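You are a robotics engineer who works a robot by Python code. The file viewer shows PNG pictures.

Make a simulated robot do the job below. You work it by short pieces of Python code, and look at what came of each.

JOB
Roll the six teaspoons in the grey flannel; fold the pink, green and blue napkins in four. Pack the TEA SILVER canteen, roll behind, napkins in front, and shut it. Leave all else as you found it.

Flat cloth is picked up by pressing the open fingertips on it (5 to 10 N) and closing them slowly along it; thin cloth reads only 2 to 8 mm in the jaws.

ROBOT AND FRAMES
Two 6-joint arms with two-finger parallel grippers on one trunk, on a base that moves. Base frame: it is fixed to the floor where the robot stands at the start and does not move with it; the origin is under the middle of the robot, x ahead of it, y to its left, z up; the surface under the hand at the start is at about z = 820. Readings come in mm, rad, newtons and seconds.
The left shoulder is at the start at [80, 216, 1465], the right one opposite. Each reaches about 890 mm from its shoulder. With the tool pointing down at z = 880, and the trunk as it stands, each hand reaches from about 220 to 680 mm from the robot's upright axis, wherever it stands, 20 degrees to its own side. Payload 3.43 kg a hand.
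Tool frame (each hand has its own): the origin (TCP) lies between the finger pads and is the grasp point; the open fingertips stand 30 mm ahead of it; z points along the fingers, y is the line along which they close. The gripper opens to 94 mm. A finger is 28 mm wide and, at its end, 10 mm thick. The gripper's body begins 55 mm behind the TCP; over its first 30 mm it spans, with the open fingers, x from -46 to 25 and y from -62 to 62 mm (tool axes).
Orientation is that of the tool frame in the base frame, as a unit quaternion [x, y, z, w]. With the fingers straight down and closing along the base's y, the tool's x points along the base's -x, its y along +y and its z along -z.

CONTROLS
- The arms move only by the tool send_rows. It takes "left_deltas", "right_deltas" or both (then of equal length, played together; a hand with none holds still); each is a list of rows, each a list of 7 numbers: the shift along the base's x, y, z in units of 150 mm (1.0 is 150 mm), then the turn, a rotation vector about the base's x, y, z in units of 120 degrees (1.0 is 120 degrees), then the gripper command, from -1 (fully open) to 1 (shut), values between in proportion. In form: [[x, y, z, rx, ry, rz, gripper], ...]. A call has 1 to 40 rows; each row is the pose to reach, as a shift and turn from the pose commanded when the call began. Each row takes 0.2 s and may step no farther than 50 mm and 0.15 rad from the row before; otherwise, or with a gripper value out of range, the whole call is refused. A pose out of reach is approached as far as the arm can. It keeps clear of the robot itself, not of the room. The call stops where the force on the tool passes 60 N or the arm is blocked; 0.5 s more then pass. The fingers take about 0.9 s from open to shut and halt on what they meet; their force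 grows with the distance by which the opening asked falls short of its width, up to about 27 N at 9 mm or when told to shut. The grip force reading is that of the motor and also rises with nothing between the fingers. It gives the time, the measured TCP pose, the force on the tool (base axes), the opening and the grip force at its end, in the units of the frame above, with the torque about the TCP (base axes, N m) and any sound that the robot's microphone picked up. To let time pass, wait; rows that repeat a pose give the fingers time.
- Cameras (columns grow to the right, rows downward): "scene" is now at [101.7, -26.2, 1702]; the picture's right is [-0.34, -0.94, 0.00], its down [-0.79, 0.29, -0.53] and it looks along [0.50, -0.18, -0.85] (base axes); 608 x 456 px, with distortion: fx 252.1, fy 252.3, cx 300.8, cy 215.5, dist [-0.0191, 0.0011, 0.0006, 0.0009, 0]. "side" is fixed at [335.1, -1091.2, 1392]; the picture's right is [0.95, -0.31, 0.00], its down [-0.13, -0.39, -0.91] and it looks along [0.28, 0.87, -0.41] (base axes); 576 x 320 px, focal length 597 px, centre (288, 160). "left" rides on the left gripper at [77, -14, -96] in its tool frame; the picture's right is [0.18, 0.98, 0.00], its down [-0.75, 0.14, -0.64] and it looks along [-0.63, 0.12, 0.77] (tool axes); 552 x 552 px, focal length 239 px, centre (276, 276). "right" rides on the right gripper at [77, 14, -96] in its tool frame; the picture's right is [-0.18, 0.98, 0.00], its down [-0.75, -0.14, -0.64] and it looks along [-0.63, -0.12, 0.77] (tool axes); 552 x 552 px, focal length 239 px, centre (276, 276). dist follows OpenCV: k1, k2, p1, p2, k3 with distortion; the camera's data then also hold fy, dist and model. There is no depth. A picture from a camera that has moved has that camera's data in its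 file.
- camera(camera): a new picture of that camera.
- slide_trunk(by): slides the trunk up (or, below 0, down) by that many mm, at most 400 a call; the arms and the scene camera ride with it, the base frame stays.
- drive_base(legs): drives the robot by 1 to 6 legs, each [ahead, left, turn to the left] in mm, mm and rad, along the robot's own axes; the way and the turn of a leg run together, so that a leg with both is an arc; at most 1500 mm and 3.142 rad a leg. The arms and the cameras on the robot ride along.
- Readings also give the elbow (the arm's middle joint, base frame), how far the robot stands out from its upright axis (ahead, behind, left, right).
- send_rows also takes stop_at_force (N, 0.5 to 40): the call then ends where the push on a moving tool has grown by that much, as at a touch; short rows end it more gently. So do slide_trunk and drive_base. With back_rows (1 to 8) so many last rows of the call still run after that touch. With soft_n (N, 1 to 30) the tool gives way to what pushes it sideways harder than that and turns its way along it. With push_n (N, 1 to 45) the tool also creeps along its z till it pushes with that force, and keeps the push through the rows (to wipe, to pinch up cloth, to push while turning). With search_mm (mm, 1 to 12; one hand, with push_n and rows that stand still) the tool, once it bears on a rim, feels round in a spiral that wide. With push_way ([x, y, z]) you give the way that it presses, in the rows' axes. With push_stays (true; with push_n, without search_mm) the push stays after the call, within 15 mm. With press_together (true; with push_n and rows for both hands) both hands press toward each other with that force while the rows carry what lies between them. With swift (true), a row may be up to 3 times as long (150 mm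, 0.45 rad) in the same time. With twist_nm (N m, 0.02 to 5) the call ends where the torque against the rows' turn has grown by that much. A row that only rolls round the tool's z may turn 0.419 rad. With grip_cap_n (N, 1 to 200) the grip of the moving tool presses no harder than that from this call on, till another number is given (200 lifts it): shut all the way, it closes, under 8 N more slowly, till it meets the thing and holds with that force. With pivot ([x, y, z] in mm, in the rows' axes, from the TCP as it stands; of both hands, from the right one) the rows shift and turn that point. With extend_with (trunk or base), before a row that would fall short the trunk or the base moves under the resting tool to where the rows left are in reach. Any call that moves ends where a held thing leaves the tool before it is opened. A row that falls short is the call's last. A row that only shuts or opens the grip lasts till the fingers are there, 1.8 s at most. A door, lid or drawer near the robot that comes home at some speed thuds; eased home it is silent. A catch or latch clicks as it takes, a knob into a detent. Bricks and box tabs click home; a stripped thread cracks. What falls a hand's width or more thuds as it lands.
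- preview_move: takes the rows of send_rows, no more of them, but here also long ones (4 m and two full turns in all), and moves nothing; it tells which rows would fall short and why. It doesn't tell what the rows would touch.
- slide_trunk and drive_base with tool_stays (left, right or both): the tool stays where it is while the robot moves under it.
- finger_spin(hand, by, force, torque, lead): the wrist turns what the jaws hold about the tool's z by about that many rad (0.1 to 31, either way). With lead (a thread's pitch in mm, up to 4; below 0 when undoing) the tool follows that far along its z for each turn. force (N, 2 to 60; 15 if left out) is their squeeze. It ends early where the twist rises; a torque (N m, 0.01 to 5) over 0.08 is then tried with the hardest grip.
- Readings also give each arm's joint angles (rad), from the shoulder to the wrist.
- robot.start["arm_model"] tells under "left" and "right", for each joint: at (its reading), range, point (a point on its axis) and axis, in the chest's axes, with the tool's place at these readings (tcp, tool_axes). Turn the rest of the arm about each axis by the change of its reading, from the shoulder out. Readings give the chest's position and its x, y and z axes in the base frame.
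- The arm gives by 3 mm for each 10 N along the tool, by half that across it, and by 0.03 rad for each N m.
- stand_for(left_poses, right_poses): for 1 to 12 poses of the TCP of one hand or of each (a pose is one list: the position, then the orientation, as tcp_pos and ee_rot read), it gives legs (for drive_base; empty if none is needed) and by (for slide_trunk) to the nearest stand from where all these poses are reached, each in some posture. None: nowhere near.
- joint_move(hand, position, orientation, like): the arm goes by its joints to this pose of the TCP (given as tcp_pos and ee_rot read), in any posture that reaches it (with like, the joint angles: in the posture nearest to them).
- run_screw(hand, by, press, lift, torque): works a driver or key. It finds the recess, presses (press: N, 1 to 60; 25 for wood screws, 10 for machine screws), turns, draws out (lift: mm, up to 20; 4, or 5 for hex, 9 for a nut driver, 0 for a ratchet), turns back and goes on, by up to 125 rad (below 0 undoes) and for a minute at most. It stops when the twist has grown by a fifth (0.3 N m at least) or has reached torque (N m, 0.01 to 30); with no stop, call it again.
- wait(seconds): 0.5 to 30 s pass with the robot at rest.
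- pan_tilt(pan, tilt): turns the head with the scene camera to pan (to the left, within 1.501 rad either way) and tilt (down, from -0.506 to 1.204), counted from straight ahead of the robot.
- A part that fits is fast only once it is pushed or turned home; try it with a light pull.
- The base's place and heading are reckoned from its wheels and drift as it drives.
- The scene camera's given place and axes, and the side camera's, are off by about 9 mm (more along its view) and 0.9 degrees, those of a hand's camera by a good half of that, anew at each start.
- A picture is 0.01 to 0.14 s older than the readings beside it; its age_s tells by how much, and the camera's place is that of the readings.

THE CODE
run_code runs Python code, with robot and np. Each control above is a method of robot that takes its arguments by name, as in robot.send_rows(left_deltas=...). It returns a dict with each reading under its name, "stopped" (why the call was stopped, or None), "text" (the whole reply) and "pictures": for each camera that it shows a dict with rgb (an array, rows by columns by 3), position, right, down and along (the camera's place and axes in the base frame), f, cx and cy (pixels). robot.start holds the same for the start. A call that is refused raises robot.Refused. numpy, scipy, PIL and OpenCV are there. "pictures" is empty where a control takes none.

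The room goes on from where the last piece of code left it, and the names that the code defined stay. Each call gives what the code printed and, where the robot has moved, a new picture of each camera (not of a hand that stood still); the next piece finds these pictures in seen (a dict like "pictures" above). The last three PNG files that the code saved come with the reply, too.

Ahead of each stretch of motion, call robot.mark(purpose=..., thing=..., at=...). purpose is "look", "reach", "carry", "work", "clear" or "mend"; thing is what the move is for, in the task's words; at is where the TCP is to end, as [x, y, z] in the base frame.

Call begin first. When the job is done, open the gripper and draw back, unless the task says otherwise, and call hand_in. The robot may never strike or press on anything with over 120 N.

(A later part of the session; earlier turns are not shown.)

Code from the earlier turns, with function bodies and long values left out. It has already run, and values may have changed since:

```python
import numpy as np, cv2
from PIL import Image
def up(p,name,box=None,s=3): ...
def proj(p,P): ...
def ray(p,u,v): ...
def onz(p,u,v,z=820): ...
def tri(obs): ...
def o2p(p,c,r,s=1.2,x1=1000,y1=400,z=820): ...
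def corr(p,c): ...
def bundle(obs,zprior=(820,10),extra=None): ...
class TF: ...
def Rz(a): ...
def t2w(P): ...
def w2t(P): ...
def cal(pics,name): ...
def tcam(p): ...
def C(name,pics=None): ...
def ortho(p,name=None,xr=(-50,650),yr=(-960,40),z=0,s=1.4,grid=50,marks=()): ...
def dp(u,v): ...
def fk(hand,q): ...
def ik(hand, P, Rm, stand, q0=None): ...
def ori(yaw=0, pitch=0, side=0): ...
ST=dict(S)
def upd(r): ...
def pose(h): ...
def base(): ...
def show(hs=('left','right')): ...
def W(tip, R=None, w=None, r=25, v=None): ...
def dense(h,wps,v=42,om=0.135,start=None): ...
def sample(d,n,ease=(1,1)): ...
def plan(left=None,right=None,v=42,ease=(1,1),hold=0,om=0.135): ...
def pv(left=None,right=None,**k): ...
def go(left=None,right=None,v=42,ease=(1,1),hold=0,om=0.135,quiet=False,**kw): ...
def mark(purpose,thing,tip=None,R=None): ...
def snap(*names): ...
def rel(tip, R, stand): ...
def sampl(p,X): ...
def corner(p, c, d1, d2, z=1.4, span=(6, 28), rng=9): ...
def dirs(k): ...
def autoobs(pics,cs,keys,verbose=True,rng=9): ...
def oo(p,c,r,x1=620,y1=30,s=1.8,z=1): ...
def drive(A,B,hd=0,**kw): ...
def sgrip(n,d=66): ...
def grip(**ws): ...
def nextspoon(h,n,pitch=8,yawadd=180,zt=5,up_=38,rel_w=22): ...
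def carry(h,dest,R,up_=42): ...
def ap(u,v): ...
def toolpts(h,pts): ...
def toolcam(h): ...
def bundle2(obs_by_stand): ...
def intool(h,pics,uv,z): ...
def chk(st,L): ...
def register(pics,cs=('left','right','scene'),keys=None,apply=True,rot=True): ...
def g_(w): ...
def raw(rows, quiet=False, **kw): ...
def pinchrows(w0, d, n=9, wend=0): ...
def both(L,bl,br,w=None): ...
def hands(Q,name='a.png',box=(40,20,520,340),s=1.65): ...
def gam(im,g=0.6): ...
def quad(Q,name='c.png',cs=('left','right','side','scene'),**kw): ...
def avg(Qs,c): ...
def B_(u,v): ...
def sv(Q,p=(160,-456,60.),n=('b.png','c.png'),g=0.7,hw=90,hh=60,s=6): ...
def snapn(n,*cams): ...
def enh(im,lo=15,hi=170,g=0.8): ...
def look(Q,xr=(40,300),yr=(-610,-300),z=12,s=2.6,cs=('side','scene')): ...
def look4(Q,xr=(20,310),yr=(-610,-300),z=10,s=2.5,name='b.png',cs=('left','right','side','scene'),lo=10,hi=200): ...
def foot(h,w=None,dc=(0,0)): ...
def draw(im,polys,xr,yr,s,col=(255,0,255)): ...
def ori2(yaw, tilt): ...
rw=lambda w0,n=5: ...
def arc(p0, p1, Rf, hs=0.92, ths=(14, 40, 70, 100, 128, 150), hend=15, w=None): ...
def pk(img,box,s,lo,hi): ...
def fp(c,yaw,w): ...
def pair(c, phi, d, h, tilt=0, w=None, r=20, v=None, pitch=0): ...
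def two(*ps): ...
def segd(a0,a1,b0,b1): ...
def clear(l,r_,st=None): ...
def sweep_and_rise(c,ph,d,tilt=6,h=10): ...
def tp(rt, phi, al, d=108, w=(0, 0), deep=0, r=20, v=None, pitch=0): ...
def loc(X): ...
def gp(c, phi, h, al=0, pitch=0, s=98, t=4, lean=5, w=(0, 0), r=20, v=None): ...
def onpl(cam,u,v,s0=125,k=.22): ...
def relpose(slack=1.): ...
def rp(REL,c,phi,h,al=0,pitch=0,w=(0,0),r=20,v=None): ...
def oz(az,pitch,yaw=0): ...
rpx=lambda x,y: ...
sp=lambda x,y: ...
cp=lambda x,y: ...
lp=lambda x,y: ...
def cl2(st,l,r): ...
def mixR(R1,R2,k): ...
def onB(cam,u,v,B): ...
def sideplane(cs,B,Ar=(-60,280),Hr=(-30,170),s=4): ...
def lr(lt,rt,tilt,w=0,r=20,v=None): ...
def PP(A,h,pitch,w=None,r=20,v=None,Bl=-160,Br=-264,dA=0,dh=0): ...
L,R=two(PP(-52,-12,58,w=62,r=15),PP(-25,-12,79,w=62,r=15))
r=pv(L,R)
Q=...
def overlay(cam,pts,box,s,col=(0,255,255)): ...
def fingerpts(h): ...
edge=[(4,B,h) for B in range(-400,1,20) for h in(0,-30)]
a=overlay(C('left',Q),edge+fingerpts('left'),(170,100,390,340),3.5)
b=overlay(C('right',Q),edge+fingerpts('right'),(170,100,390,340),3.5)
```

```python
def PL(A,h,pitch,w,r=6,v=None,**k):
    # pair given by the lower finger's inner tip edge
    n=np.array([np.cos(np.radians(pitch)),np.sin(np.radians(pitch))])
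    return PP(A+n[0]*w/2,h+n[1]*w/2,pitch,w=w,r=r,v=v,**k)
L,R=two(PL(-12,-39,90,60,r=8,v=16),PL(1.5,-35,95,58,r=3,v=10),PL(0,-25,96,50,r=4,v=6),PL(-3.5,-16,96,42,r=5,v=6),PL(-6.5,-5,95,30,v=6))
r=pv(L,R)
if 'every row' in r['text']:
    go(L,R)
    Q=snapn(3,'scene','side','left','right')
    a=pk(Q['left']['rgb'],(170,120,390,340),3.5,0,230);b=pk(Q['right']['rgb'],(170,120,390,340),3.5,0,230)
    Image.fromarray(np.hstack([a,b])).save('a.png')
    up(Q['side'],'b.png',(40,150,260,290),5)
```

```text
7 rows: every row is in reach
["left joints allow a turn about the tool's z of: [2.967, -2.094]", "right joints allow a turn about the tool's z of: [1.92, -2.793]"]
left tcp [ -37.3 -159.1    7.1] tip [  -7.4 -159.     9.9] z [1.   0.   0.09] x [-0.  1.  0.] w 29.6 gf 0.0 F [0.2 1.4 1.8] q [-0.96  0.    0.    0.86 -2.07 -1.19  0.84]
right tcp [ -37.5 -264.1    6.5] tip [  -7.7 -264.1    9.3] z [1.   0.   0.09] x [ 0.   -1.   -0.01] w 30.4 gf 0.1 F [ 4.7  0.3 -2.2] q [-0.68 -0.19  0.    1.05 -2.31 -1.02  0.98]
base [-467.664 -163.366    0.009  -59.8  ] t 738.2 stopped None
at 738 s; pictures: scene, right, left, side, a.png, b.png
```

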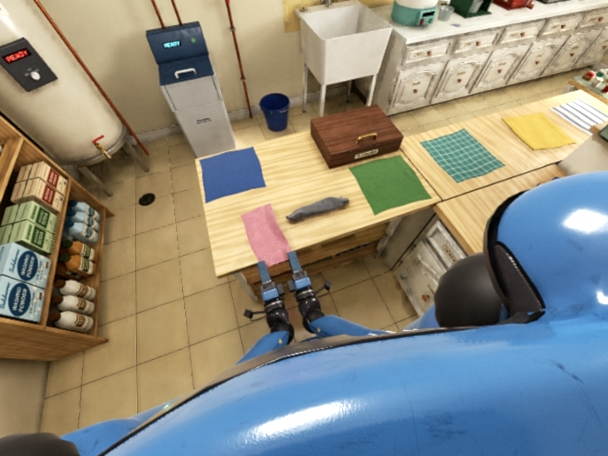

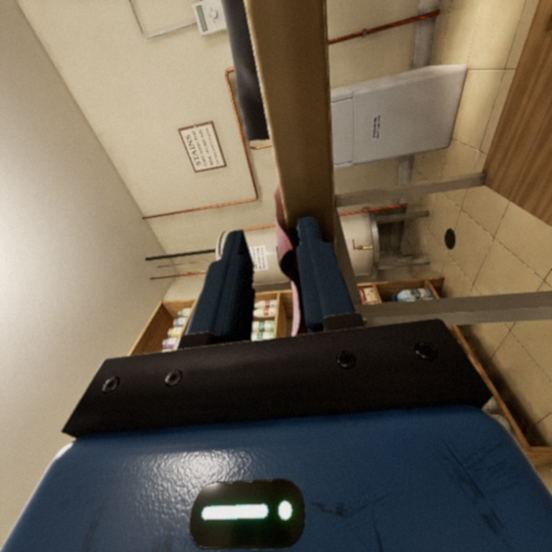

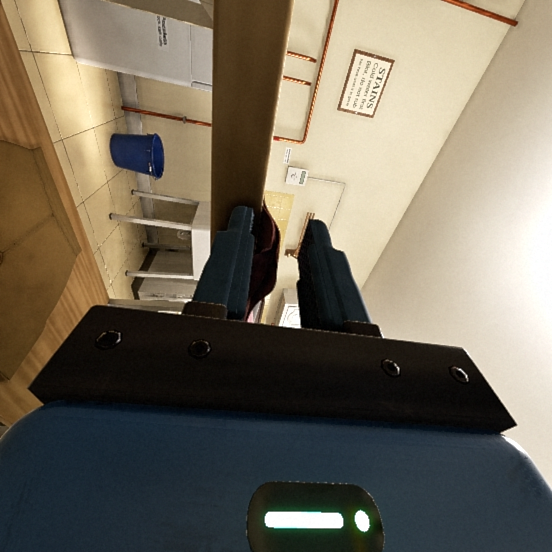

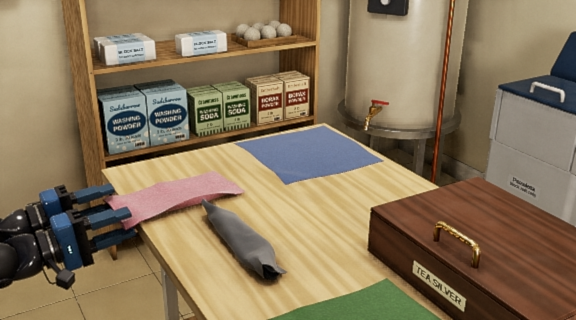

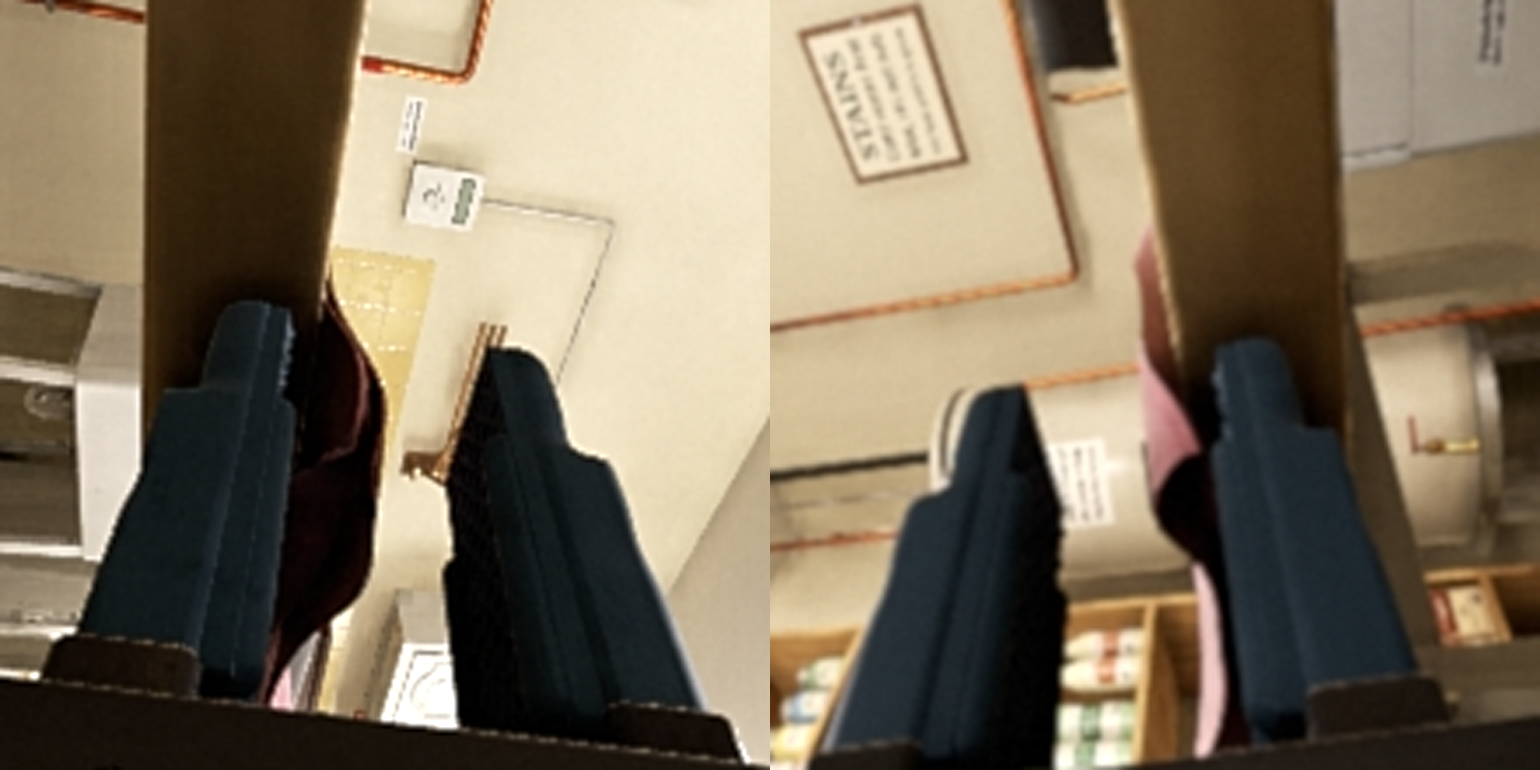

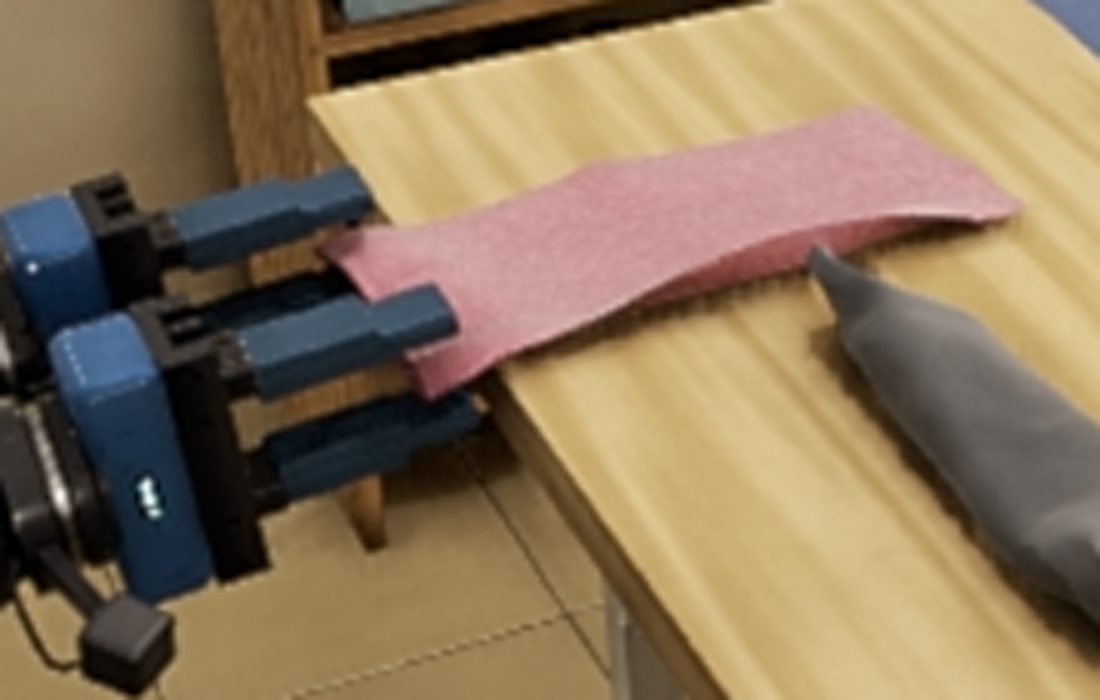

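```python
def gm(img,box,s,g=.5,hi=160):
    x=cv2.resize(img[box[1]:box[3],box[0]:box[2]].astype(np.float32),None,fx=s,fy=s,interpolation=cv2.INTER_CUBIC)
    return (np.clip(x/hi,0,1)**g*255).astype(np.uint8)
Q=snapn(8,'scene','side','left','right')
Image.fromarray(np.hstack([gm(Q['left']['rgb'],(215,185,325,330),7,.55,110),gm(Q['right']['rgb'],(235,185,345,340),7,.55,140)[:1015]])).save('a.png')
Image.fromarray(gm(Q['scene']['rgb'],(230,190,330,310),8,1,255)).save('b.png')
```

```text
at 738 s; pictures: a.png, b.png
```

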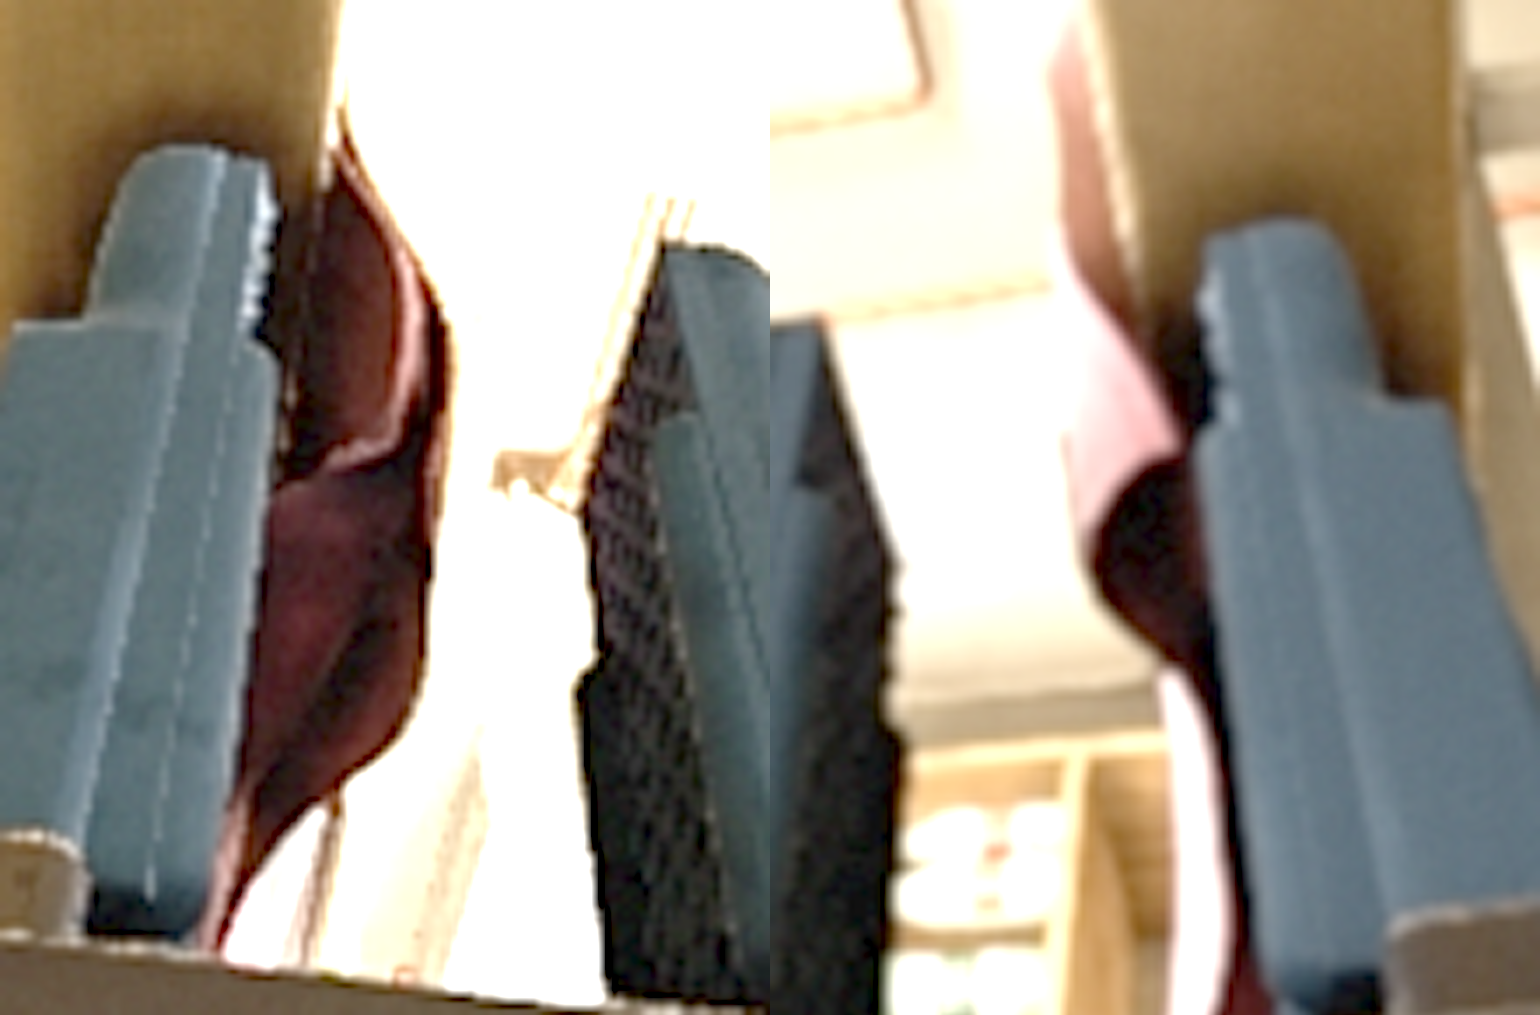

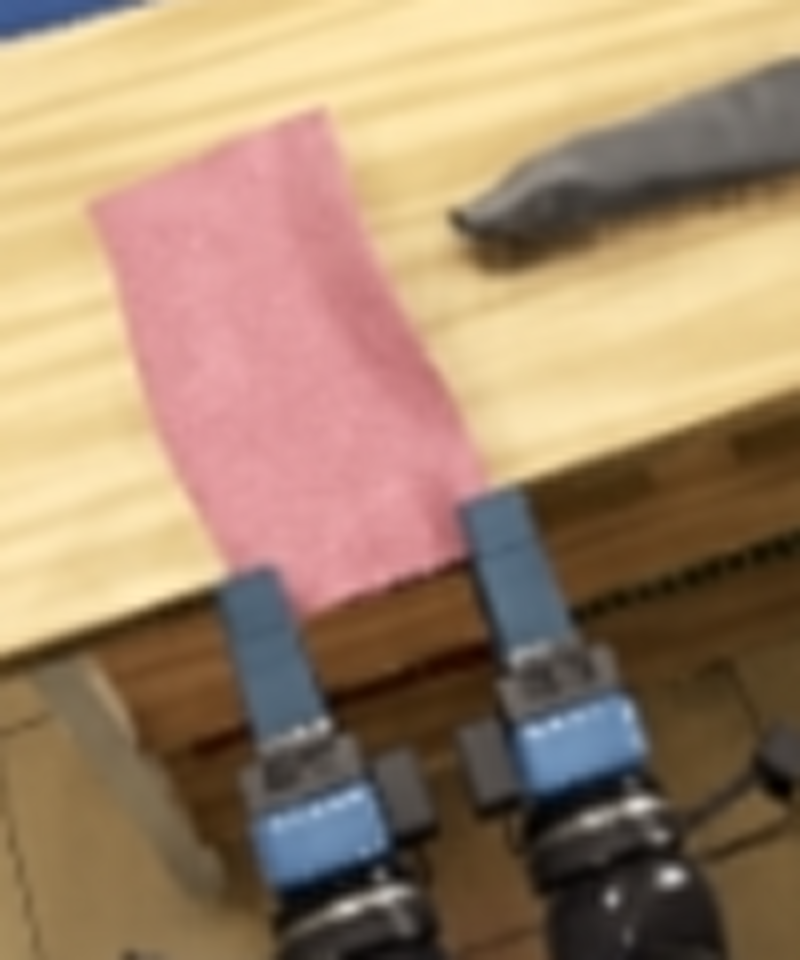

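```python
cl=C('left',Q);cr=C('right',Q)
def onBp(cam,u,v,B):
    d=ray(cam,u,v);return (cam['position']+d*(B-cam['position'][1])/d[1]).round(1)
for nm,(x,y) in dict(corner=(275,490),knee=(385,440),top=(415,300),start=(340,150),upper_top=(448,340),upper_c=(425,560),upper2=(410,720)).items():
    u,v=215+x/7,185+y/7
    print(nm,[onBp(cl,u,v,B) for B in(-147,-152,-160)])
for nm,(x,y) in dict(corner=(1175,450),top=(1092,570),low=(1165,660)).items():
    u,v=235+(x-770)/7,185+y/7
    print(nm,[onBp(cr,u,v,B) for B in(-275,-270,-260)])
cs=C('side',Q)
for nm,(x,y) in dict(lc=(322,248),rc=(432,402),r2=(405,355)).items():
    u,v=40+x/5,150+y/5
    print(nm,[onz(cs,u,v,z).round(1) for z in(-5,3,10)])
```

```text
corner [array([ -46.6, -147. ,   -5.1]), array([ -39.6, -152. ,   -4.3]), array([ -28.3, -160. ,   -3. ])]
knee [array([ -39.9, -147. ,    2.3]), array([ -32.3, -152. ,    3.7]), array([ -20.1, -160. ,    5.9])]
top [array([ -20.9, -147. ,    5.9]), array([ -11.7, -152. ,    7.6]), array([   2.9, -160. ,   10.4])]
start [array([   3.2, -147. ,    1.6]), array([  14.4, -152. ,    3. ]), array([  32.4, -160. ,    5.1])]
upper_top [array([ -26.2, -147. ,    7.9]), array([ -17.4, -152. ,    9.8]), array([  -3.5, -160. ,   12.8])]
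upper_c [array([ -52.2, -147. ,    3.8]), array([ -45.7, -152. ,    5.3]), array([ -35.2, -160. ,    7.8])]
upper2 [array([ -66.2, -147. ,    1.7]), array([ -60.8, -152. ,    3. ]), array([ -52.3, -160. ,    5.2])]
corner [array([ -31.3, -275. ,   -3.3]), array([ -24.1, -270. ,   -2.3]), array([  -9.5, -260. ,   -0.4])]
top [array([ -44.3, -275. ,    2. ]), array([ -38. , -270. ,    3.3]), array([ -25.3, -260. ,    6. ])]
low [array([ -54. , -275. ,   -3.3]), array([ -48.4, -270. ,   -2.3]), array([ -37.1, -260. ,   -0.4])]
lc [array([ -24.8, -129.9,   -5. ]), array([ -27.9, -145.3,    3. ]), array([ -30.7, -158.7,   10. ])]
rc [array([ -21.8, -270.9,   -5. ]), array([ -25. , -284.3,    3. ]), array([ -27.8, -296. ,   10. ])]
r2 [array([ -20.4, -231.8,   -5. ]), array([ -23.7, -245.8,    3. ]), array([ -26.5, -258. ,   10. ])]
at 738 s; pictures: none, as the robot has not moved
```

```python
L=[W((-11,-159,7),ori(-90,95),20,r=2,v=3),W((-12,-159,3.5),ori(-90,94),0,r=2,v=3)]
R=[W((-7.5,-264,7),ori(90,95),20,r=2,v=3),W((-7,-264,3.5),ori(90,94),0,r=2,v=3)]
r=pv(L,R,hold=3)
go(L,R,hold=3)
Q=snapn(4,'scene','side','left','right')
Image.fromarray(np.hstack([gm(Q['left']['rgb'],(215,185,325,330),6,.6,160),gm(Q['right']['rgb'],(235,185,345,330),6,.6,180)])).save('a.png')
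up(Q['side'],'b.png',(40,150,260,290),5)
```

```text
7 rows: every row is in reach
['left_mean force: [-0.56, 0.59, 2.6]', 'right_mean force: [2.45, -2.13, -1.11]', "left joints allow a turn about the tool's z of: [2.793, -2.094]", "right joints allow a turn about the tool's z of: [1.92, -3.316]"]
left tcp [ -42.1 -159.5    1.2] tip [ -12.2 -159.5    3.2] z [ 1.   -0.    0.07] x [ 0.  1. -0.] w 2.6 gf 4.3 F [-0.5  0.8  2.6] q [-0.98 -0.    0.    0.87 -2.04 -1.18  0.82]
right tcp [ -37.2 -264.1    1.9] tip [  -7.3 -264.     3.9] z [1.   0.   0.07] x [ 0. -1.  0.] w 2.1 gf 27.5 F [ 1.9 -2.7 -1. ] q [-0.68 -0.19  0.    1.05 -2.3  -0.99  0.96]
base [-467.664 -163.366    0.009  -59.7  ] t 739.7 stopped None
at 740 s; pictures: scene, right, left, side, a.png, b.png
```

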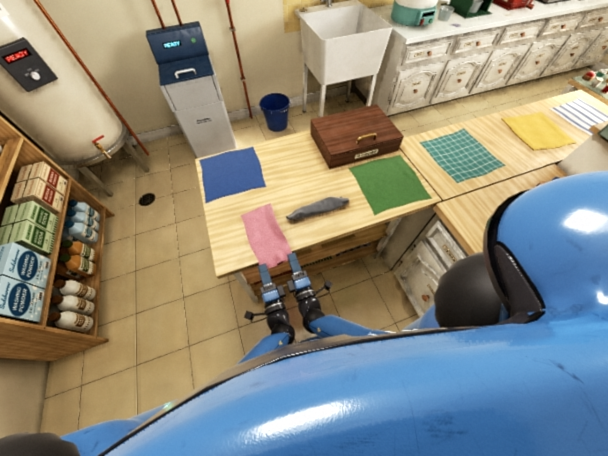

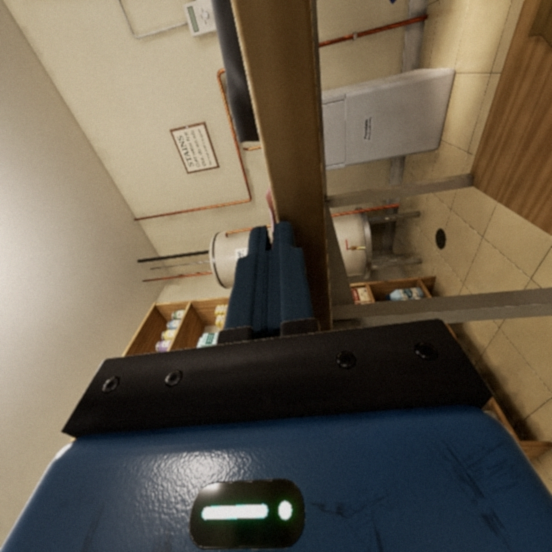

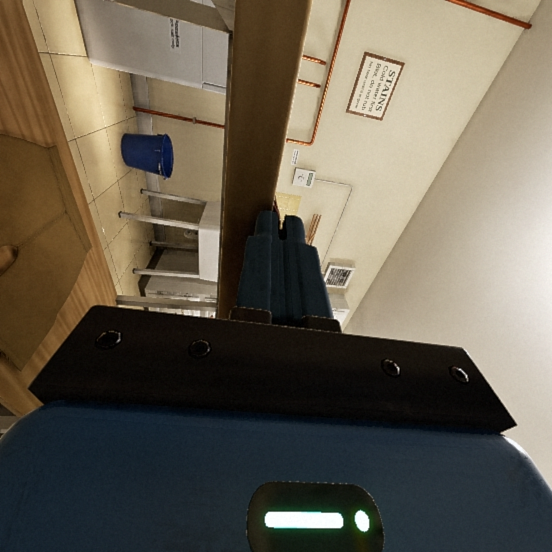

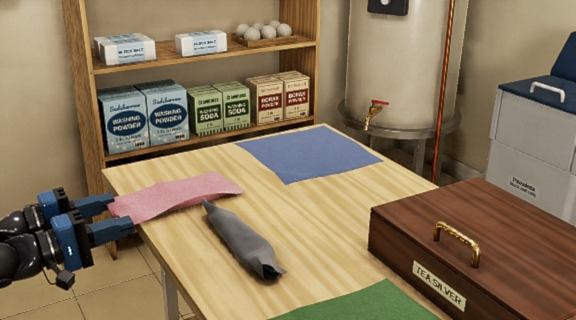

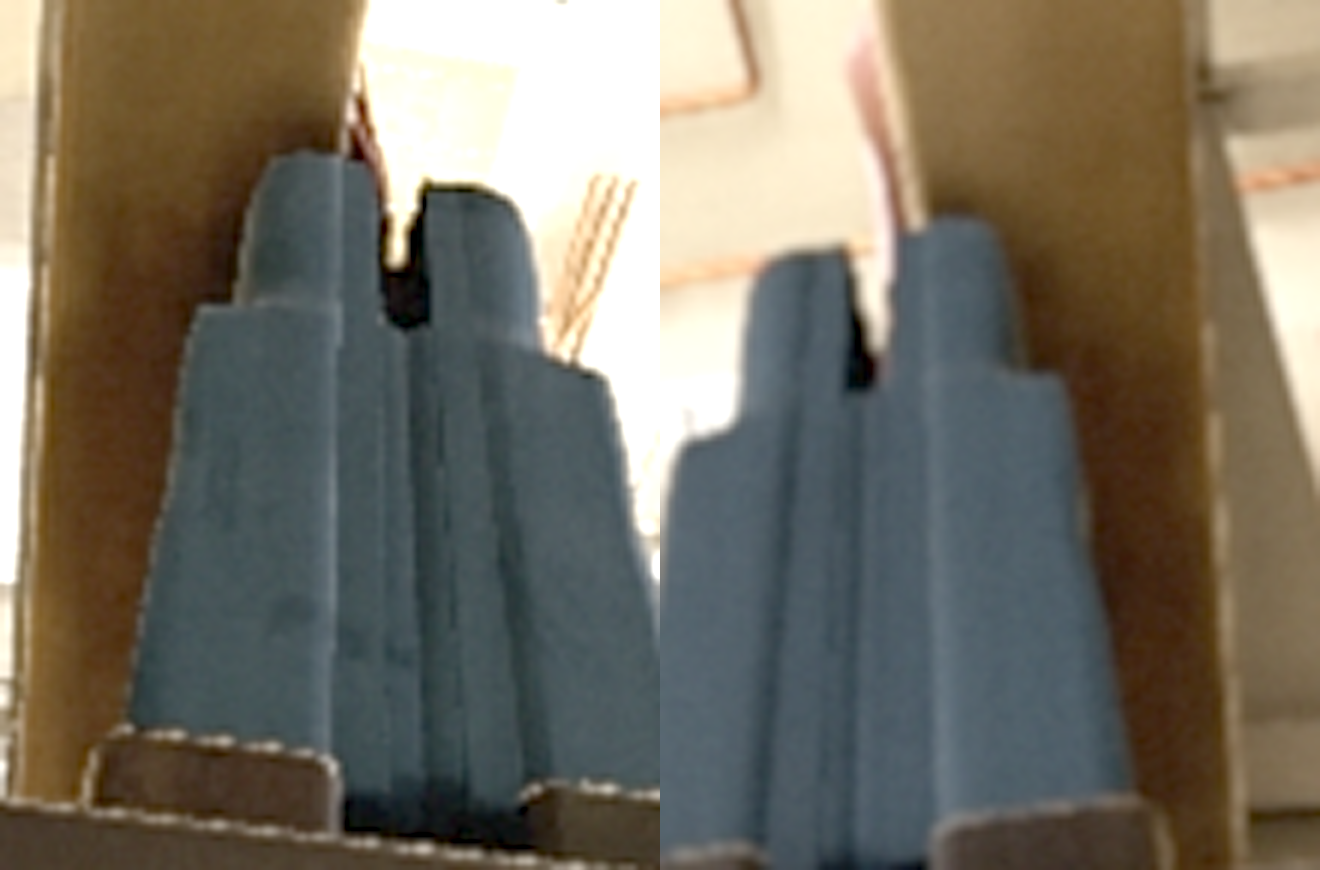

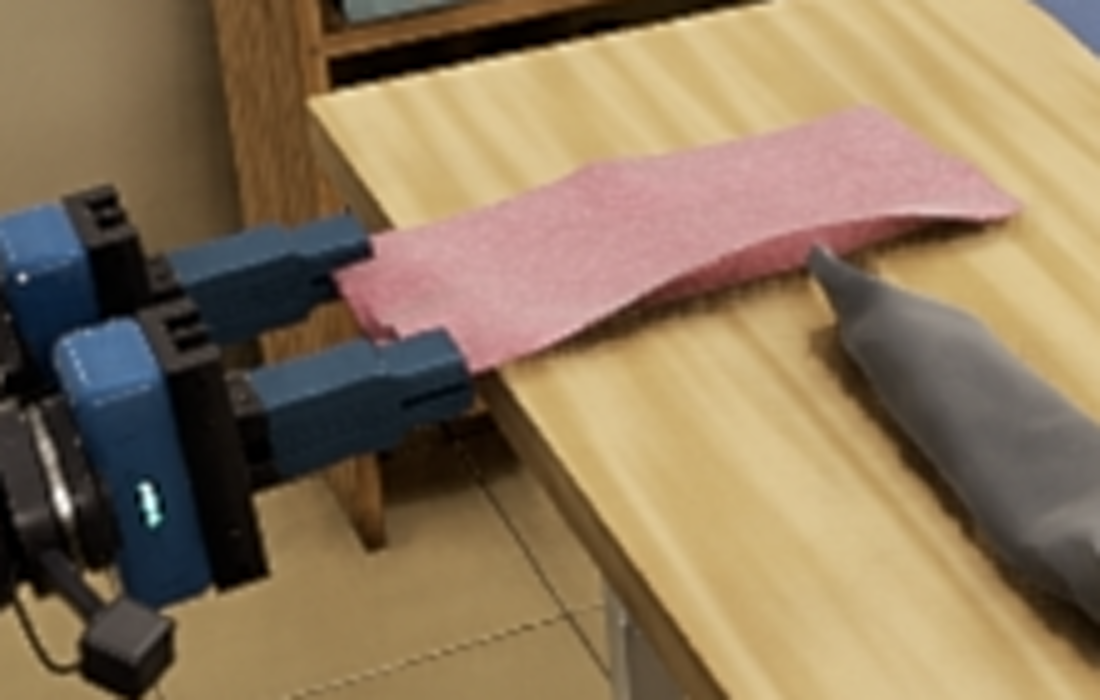

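```python
REL=relpose(0.5);print(REL[0].round(1))
Bc=-211.7
mark('work','pink napkin',(-3,Bc,20),ori(-90,78))
L,R=two(rp(REL,(-10,Bc),0,12,0,92,r=4,v=5),rp(REL,(-12,Bc),0,90,0,78,r=30,v=30),rp(REL,(-22,Bc),0,200,0,58,r=30,v=30),rp(REL,(-36,Bc),0,252,0,46,v=18))
r=pv(L,R)
if 'every row' in r['text']:
    go(L,R)
    Q=snapn(3,'scene','side','left','right')
    hands(Q,'a.png',box=(40,20,520,400),s=1.6)
    Image.fromarray(sideplane(C('side',Q),-265,(-120,200),(-110,290),2.5)).save('b.png')
```

```text
[-104.     0.3    5. ]
14 rows: every row is in reach
["left joints allow a turn about the tool's z of: [1.92, -2.443]", "right joints allow a turn about the tool's z of: [2.618, -1.745]"]
left tcp [ -59.9 -159.4  274.4] tip [ -38.3 -159.3  253.6] z [ 0.72  0.   -0.69] x [0.   1.   0.01] w 2.6 gf 3.7 F [ 0.6 -0.1  0.5] q [-0.86 -0.04  0.    2.38 -0.59 -1.72 -1.  ]
right tcp [ -55.9 -264.1  271.2] tip [ -34.2 -264.1  250.4] z [ 0.72  0.   -0.69] x [ 0. -1. -0.] w 2.1 gf 26.8 F [ 1.7 -0.5 -1.4] q [-0.56 -0.21  0.    2.54 -0.4  -1.6  -1.16]
base [-467.664 -163.366    0.009  -59.8  ] t 743.1 stopped None
at 744 s; pictures: scene, right, left, side, a.png, b.png
```

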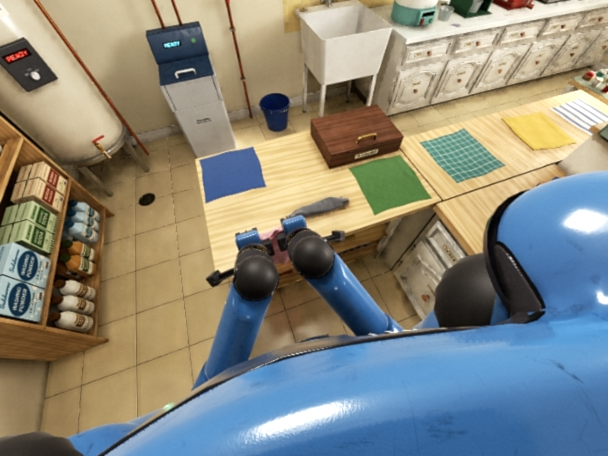

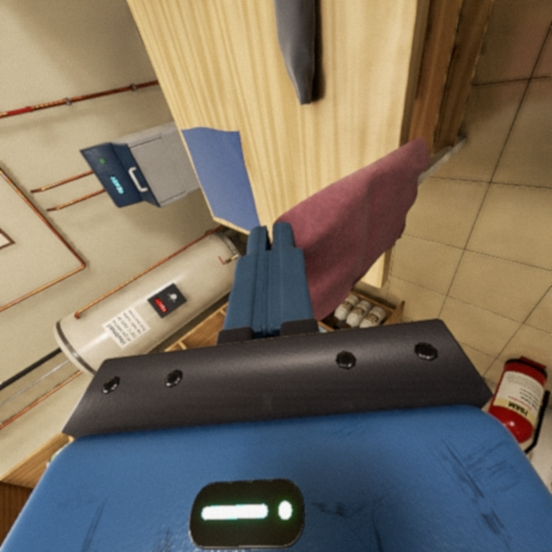

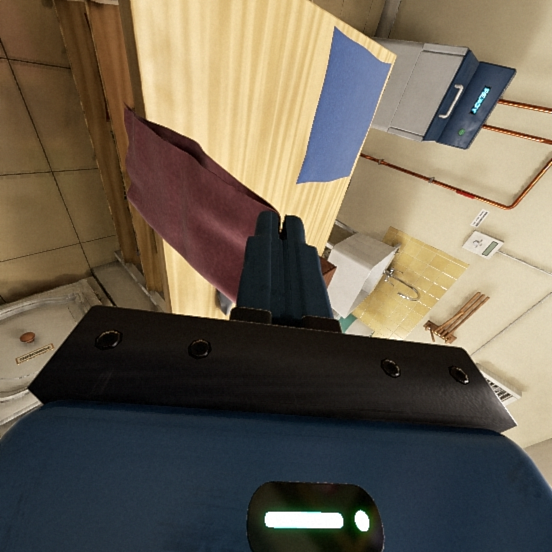

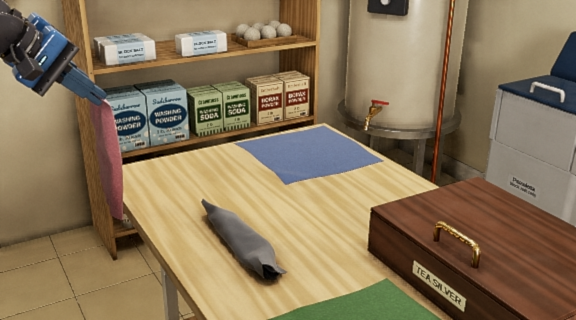

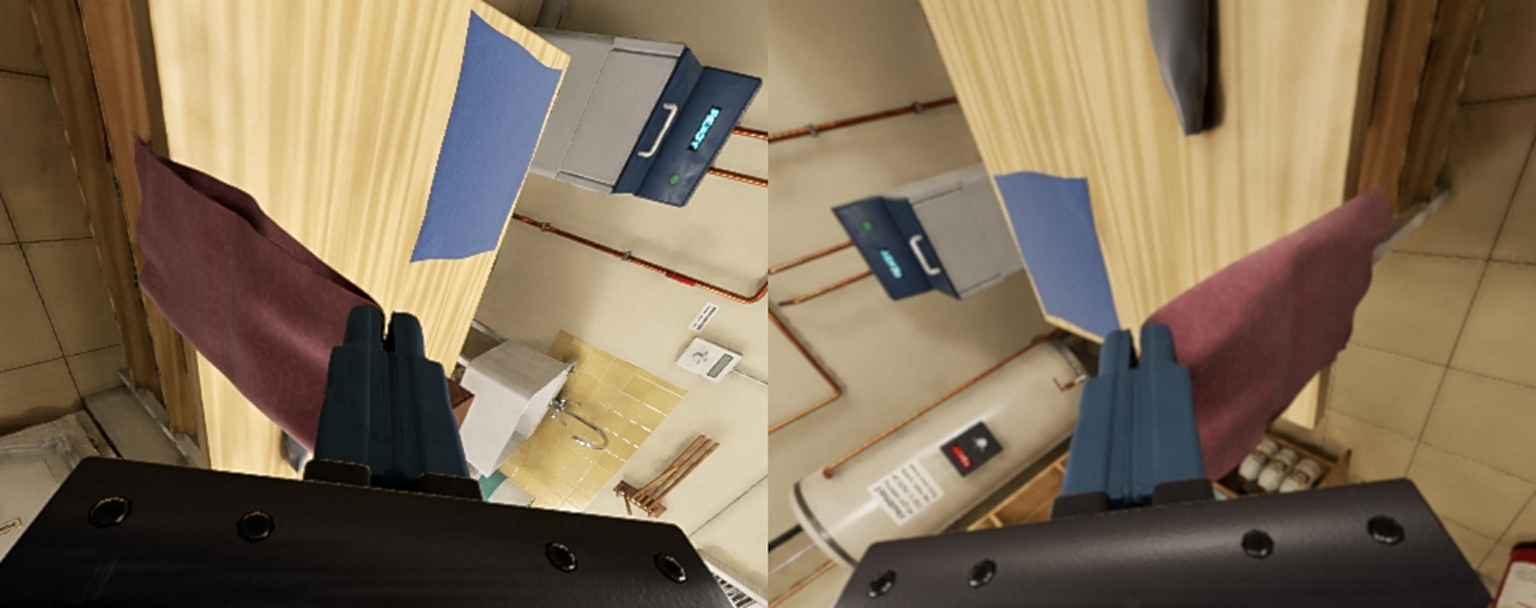

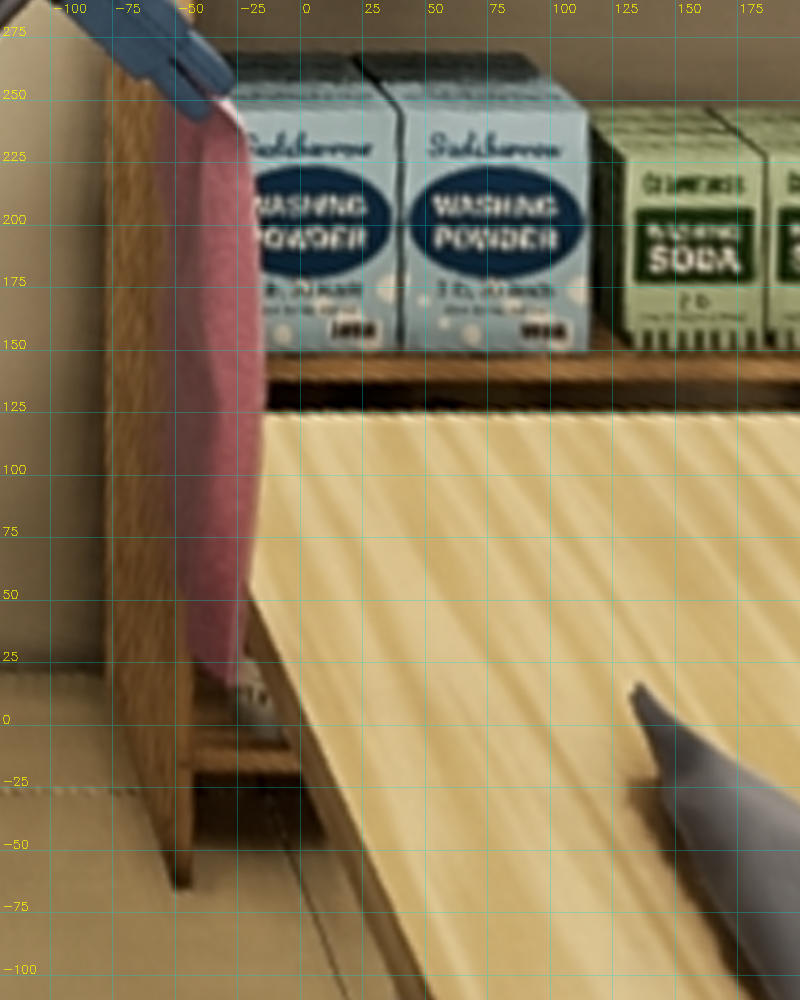

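```python
L,R=two(rp(REL,(-30,Bc),0,172,0,46,r=35,v=30),rp(REL,(45,Bc),0,148,0,43,r=30,v=24),rp(REL,(112,Bc),0,140,0,40,v=18))
r=pv(L,R)
if 'every row' in r['text']:
    go(L,R)
    Q=snapn(3,'scene','side','left','right')
    hands(Q,'a.png',box=(40,20,520,400),s=1.6)
    Image.fromarray(sideplane(C('side',Q),-272,(-80,200),(-90,180),3.5)).save('b.png')
```

```text
11 rows: every row is in reach
["left joints allow a turn about the tool's z of: [1.92, -2.443]", "right joints allow a turn about the tool's z of: [2.618, -1.745]"]
left tcp [  91.  -160.1  165. ] tip [ 110.2 -160.   142. ] z [ 0.64  0.   -0.77] x [-0.01  1.   -0.  ] w 2.6 gf 4.0 F [-0.9 -0.2  1.4] q [-0.55  0.17  0.    1.79 -0.35 -1.36 -1.05]
right tcp [  95.  -263.8  161.3] tip [ 114.5 -263.8  138.5] z [ 0.65 -0.   -0.76] x [ 0. -1.  0.] w 2.1 gf 27.1 F [ 0.9 -1.   0.2] q [-0.32  0.07  0.    1.91 -0.22 -1.31 -1.26]
base [-467.664 -163.366    0.009  -59.7  ] t 746.7 stopped None
at 747 s; pictures: scene, right, left, side, a.png, b.png
```

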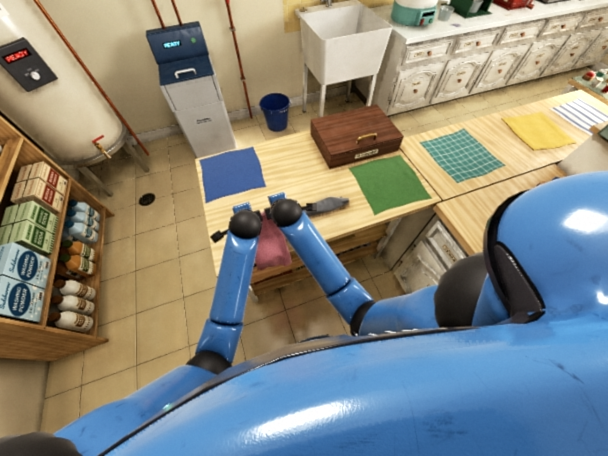

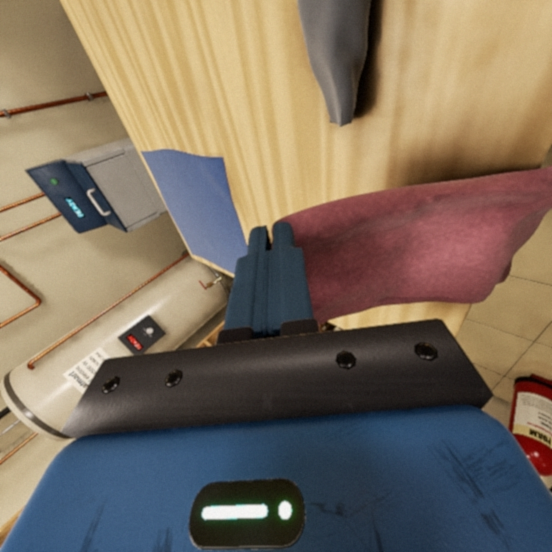

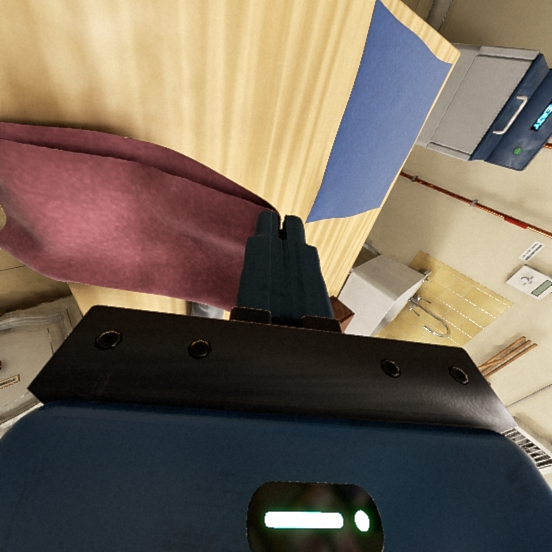

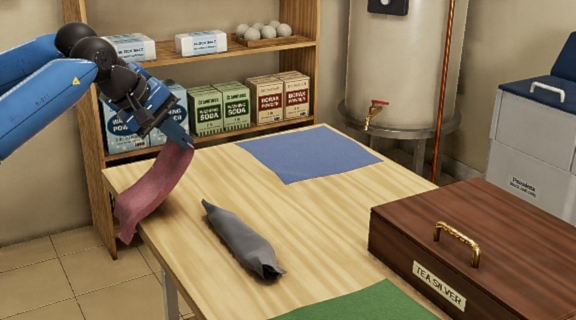

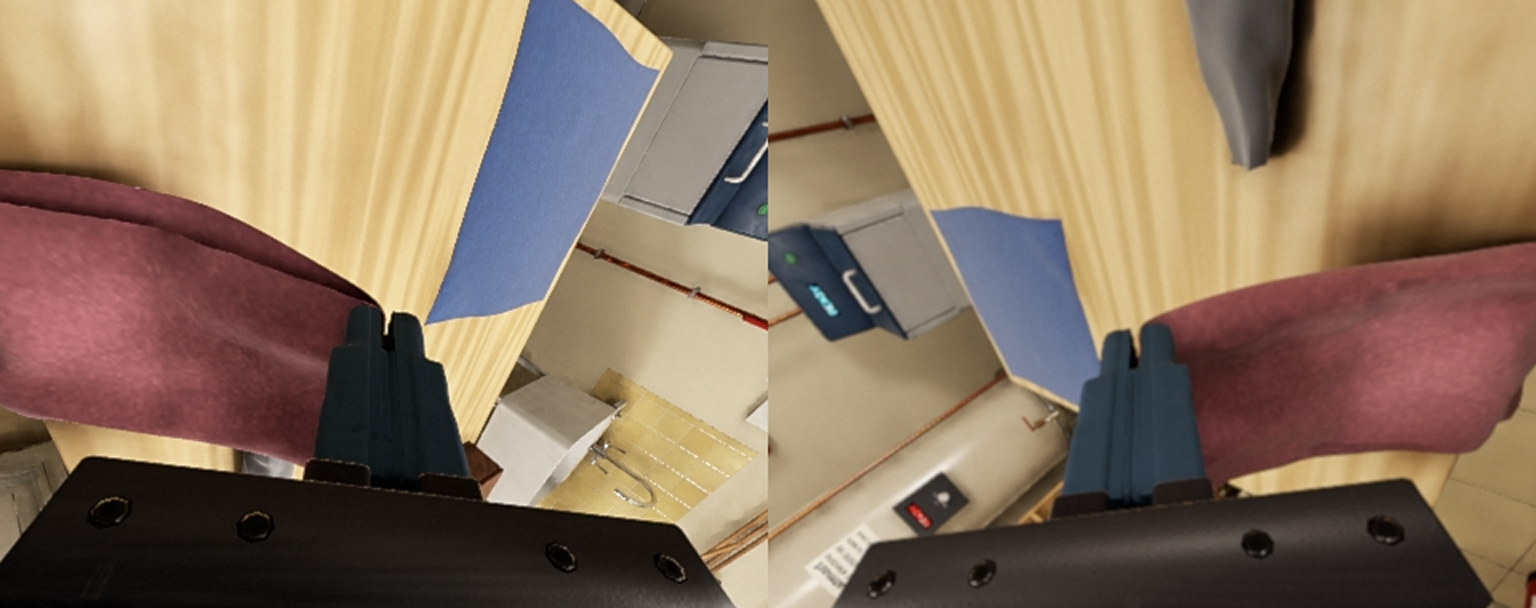

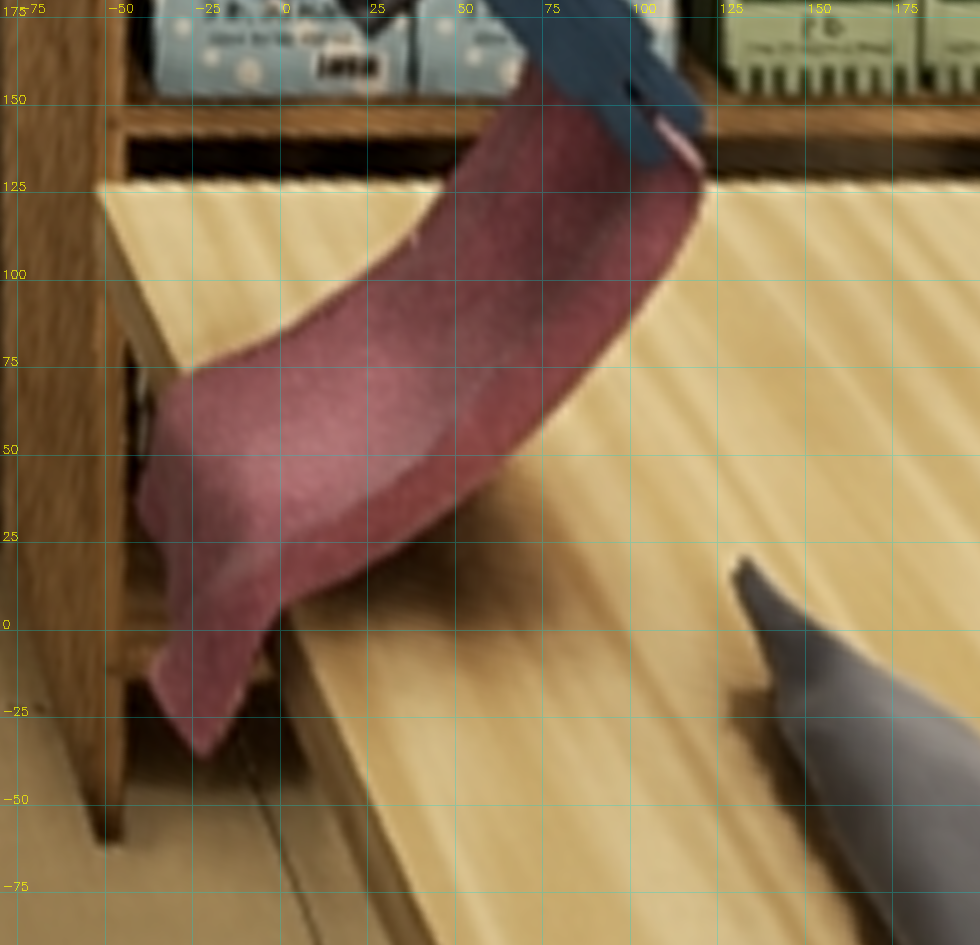

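```python
L,R=two(rp(REL,(146,Bc),0,134,0,38,v=12))
go(L,R)
Q=snapn(3,'scene','side','left','right')
hands(Q,'a.png',box=(0,60,552,400),s=1.4)
Image.fromarray(np.hstack([sideplane(C('side',Q),-272,(-60,170),(-60,160),3.3),sideplane(C('side',Q),-150,(-60,170),(-60,160),3.3)])).save('b.png')
Image.fromarray(gm(Q['scene']['rgb'],(220,180,330,300),7,1,255)).save('c.png')
```

```text
["left joints allow a turn about the tool's z of: [1.92, -2.443]", "right joints allow a turn about the tool's z of: [2.618, -1.571]"]
left tcp [ 126.6 -159.1  159.6] tip [ 145.1 -159.1  135.9] z [ 0.61 -0.   -0.79] x [0. 1. 0.] w 2.6 gf 4.2 F [-1.3 -1.2  0.7] q [-0.5   0.26  0.    1.66 -0.3  -1.34 -1.1 ]
right tcp [ 128.8 -264.   155.1] tip [ 147.3 -264.   131.4] z [ 0.61  0.   -0.79] x [ 0. -1. -0.] w 2.1 gf 27.0 F [ 1.3 -0.3  0.8] q [-0.29  0.17  0.    1.78 -0.18 -1.31 -1.29]
base [-467.664 -163.366    0.009  -59.8  ] t 748.6 stopped None
at 749 s; pictures: scene, right, left, side, a.png, b.png, c.png
```

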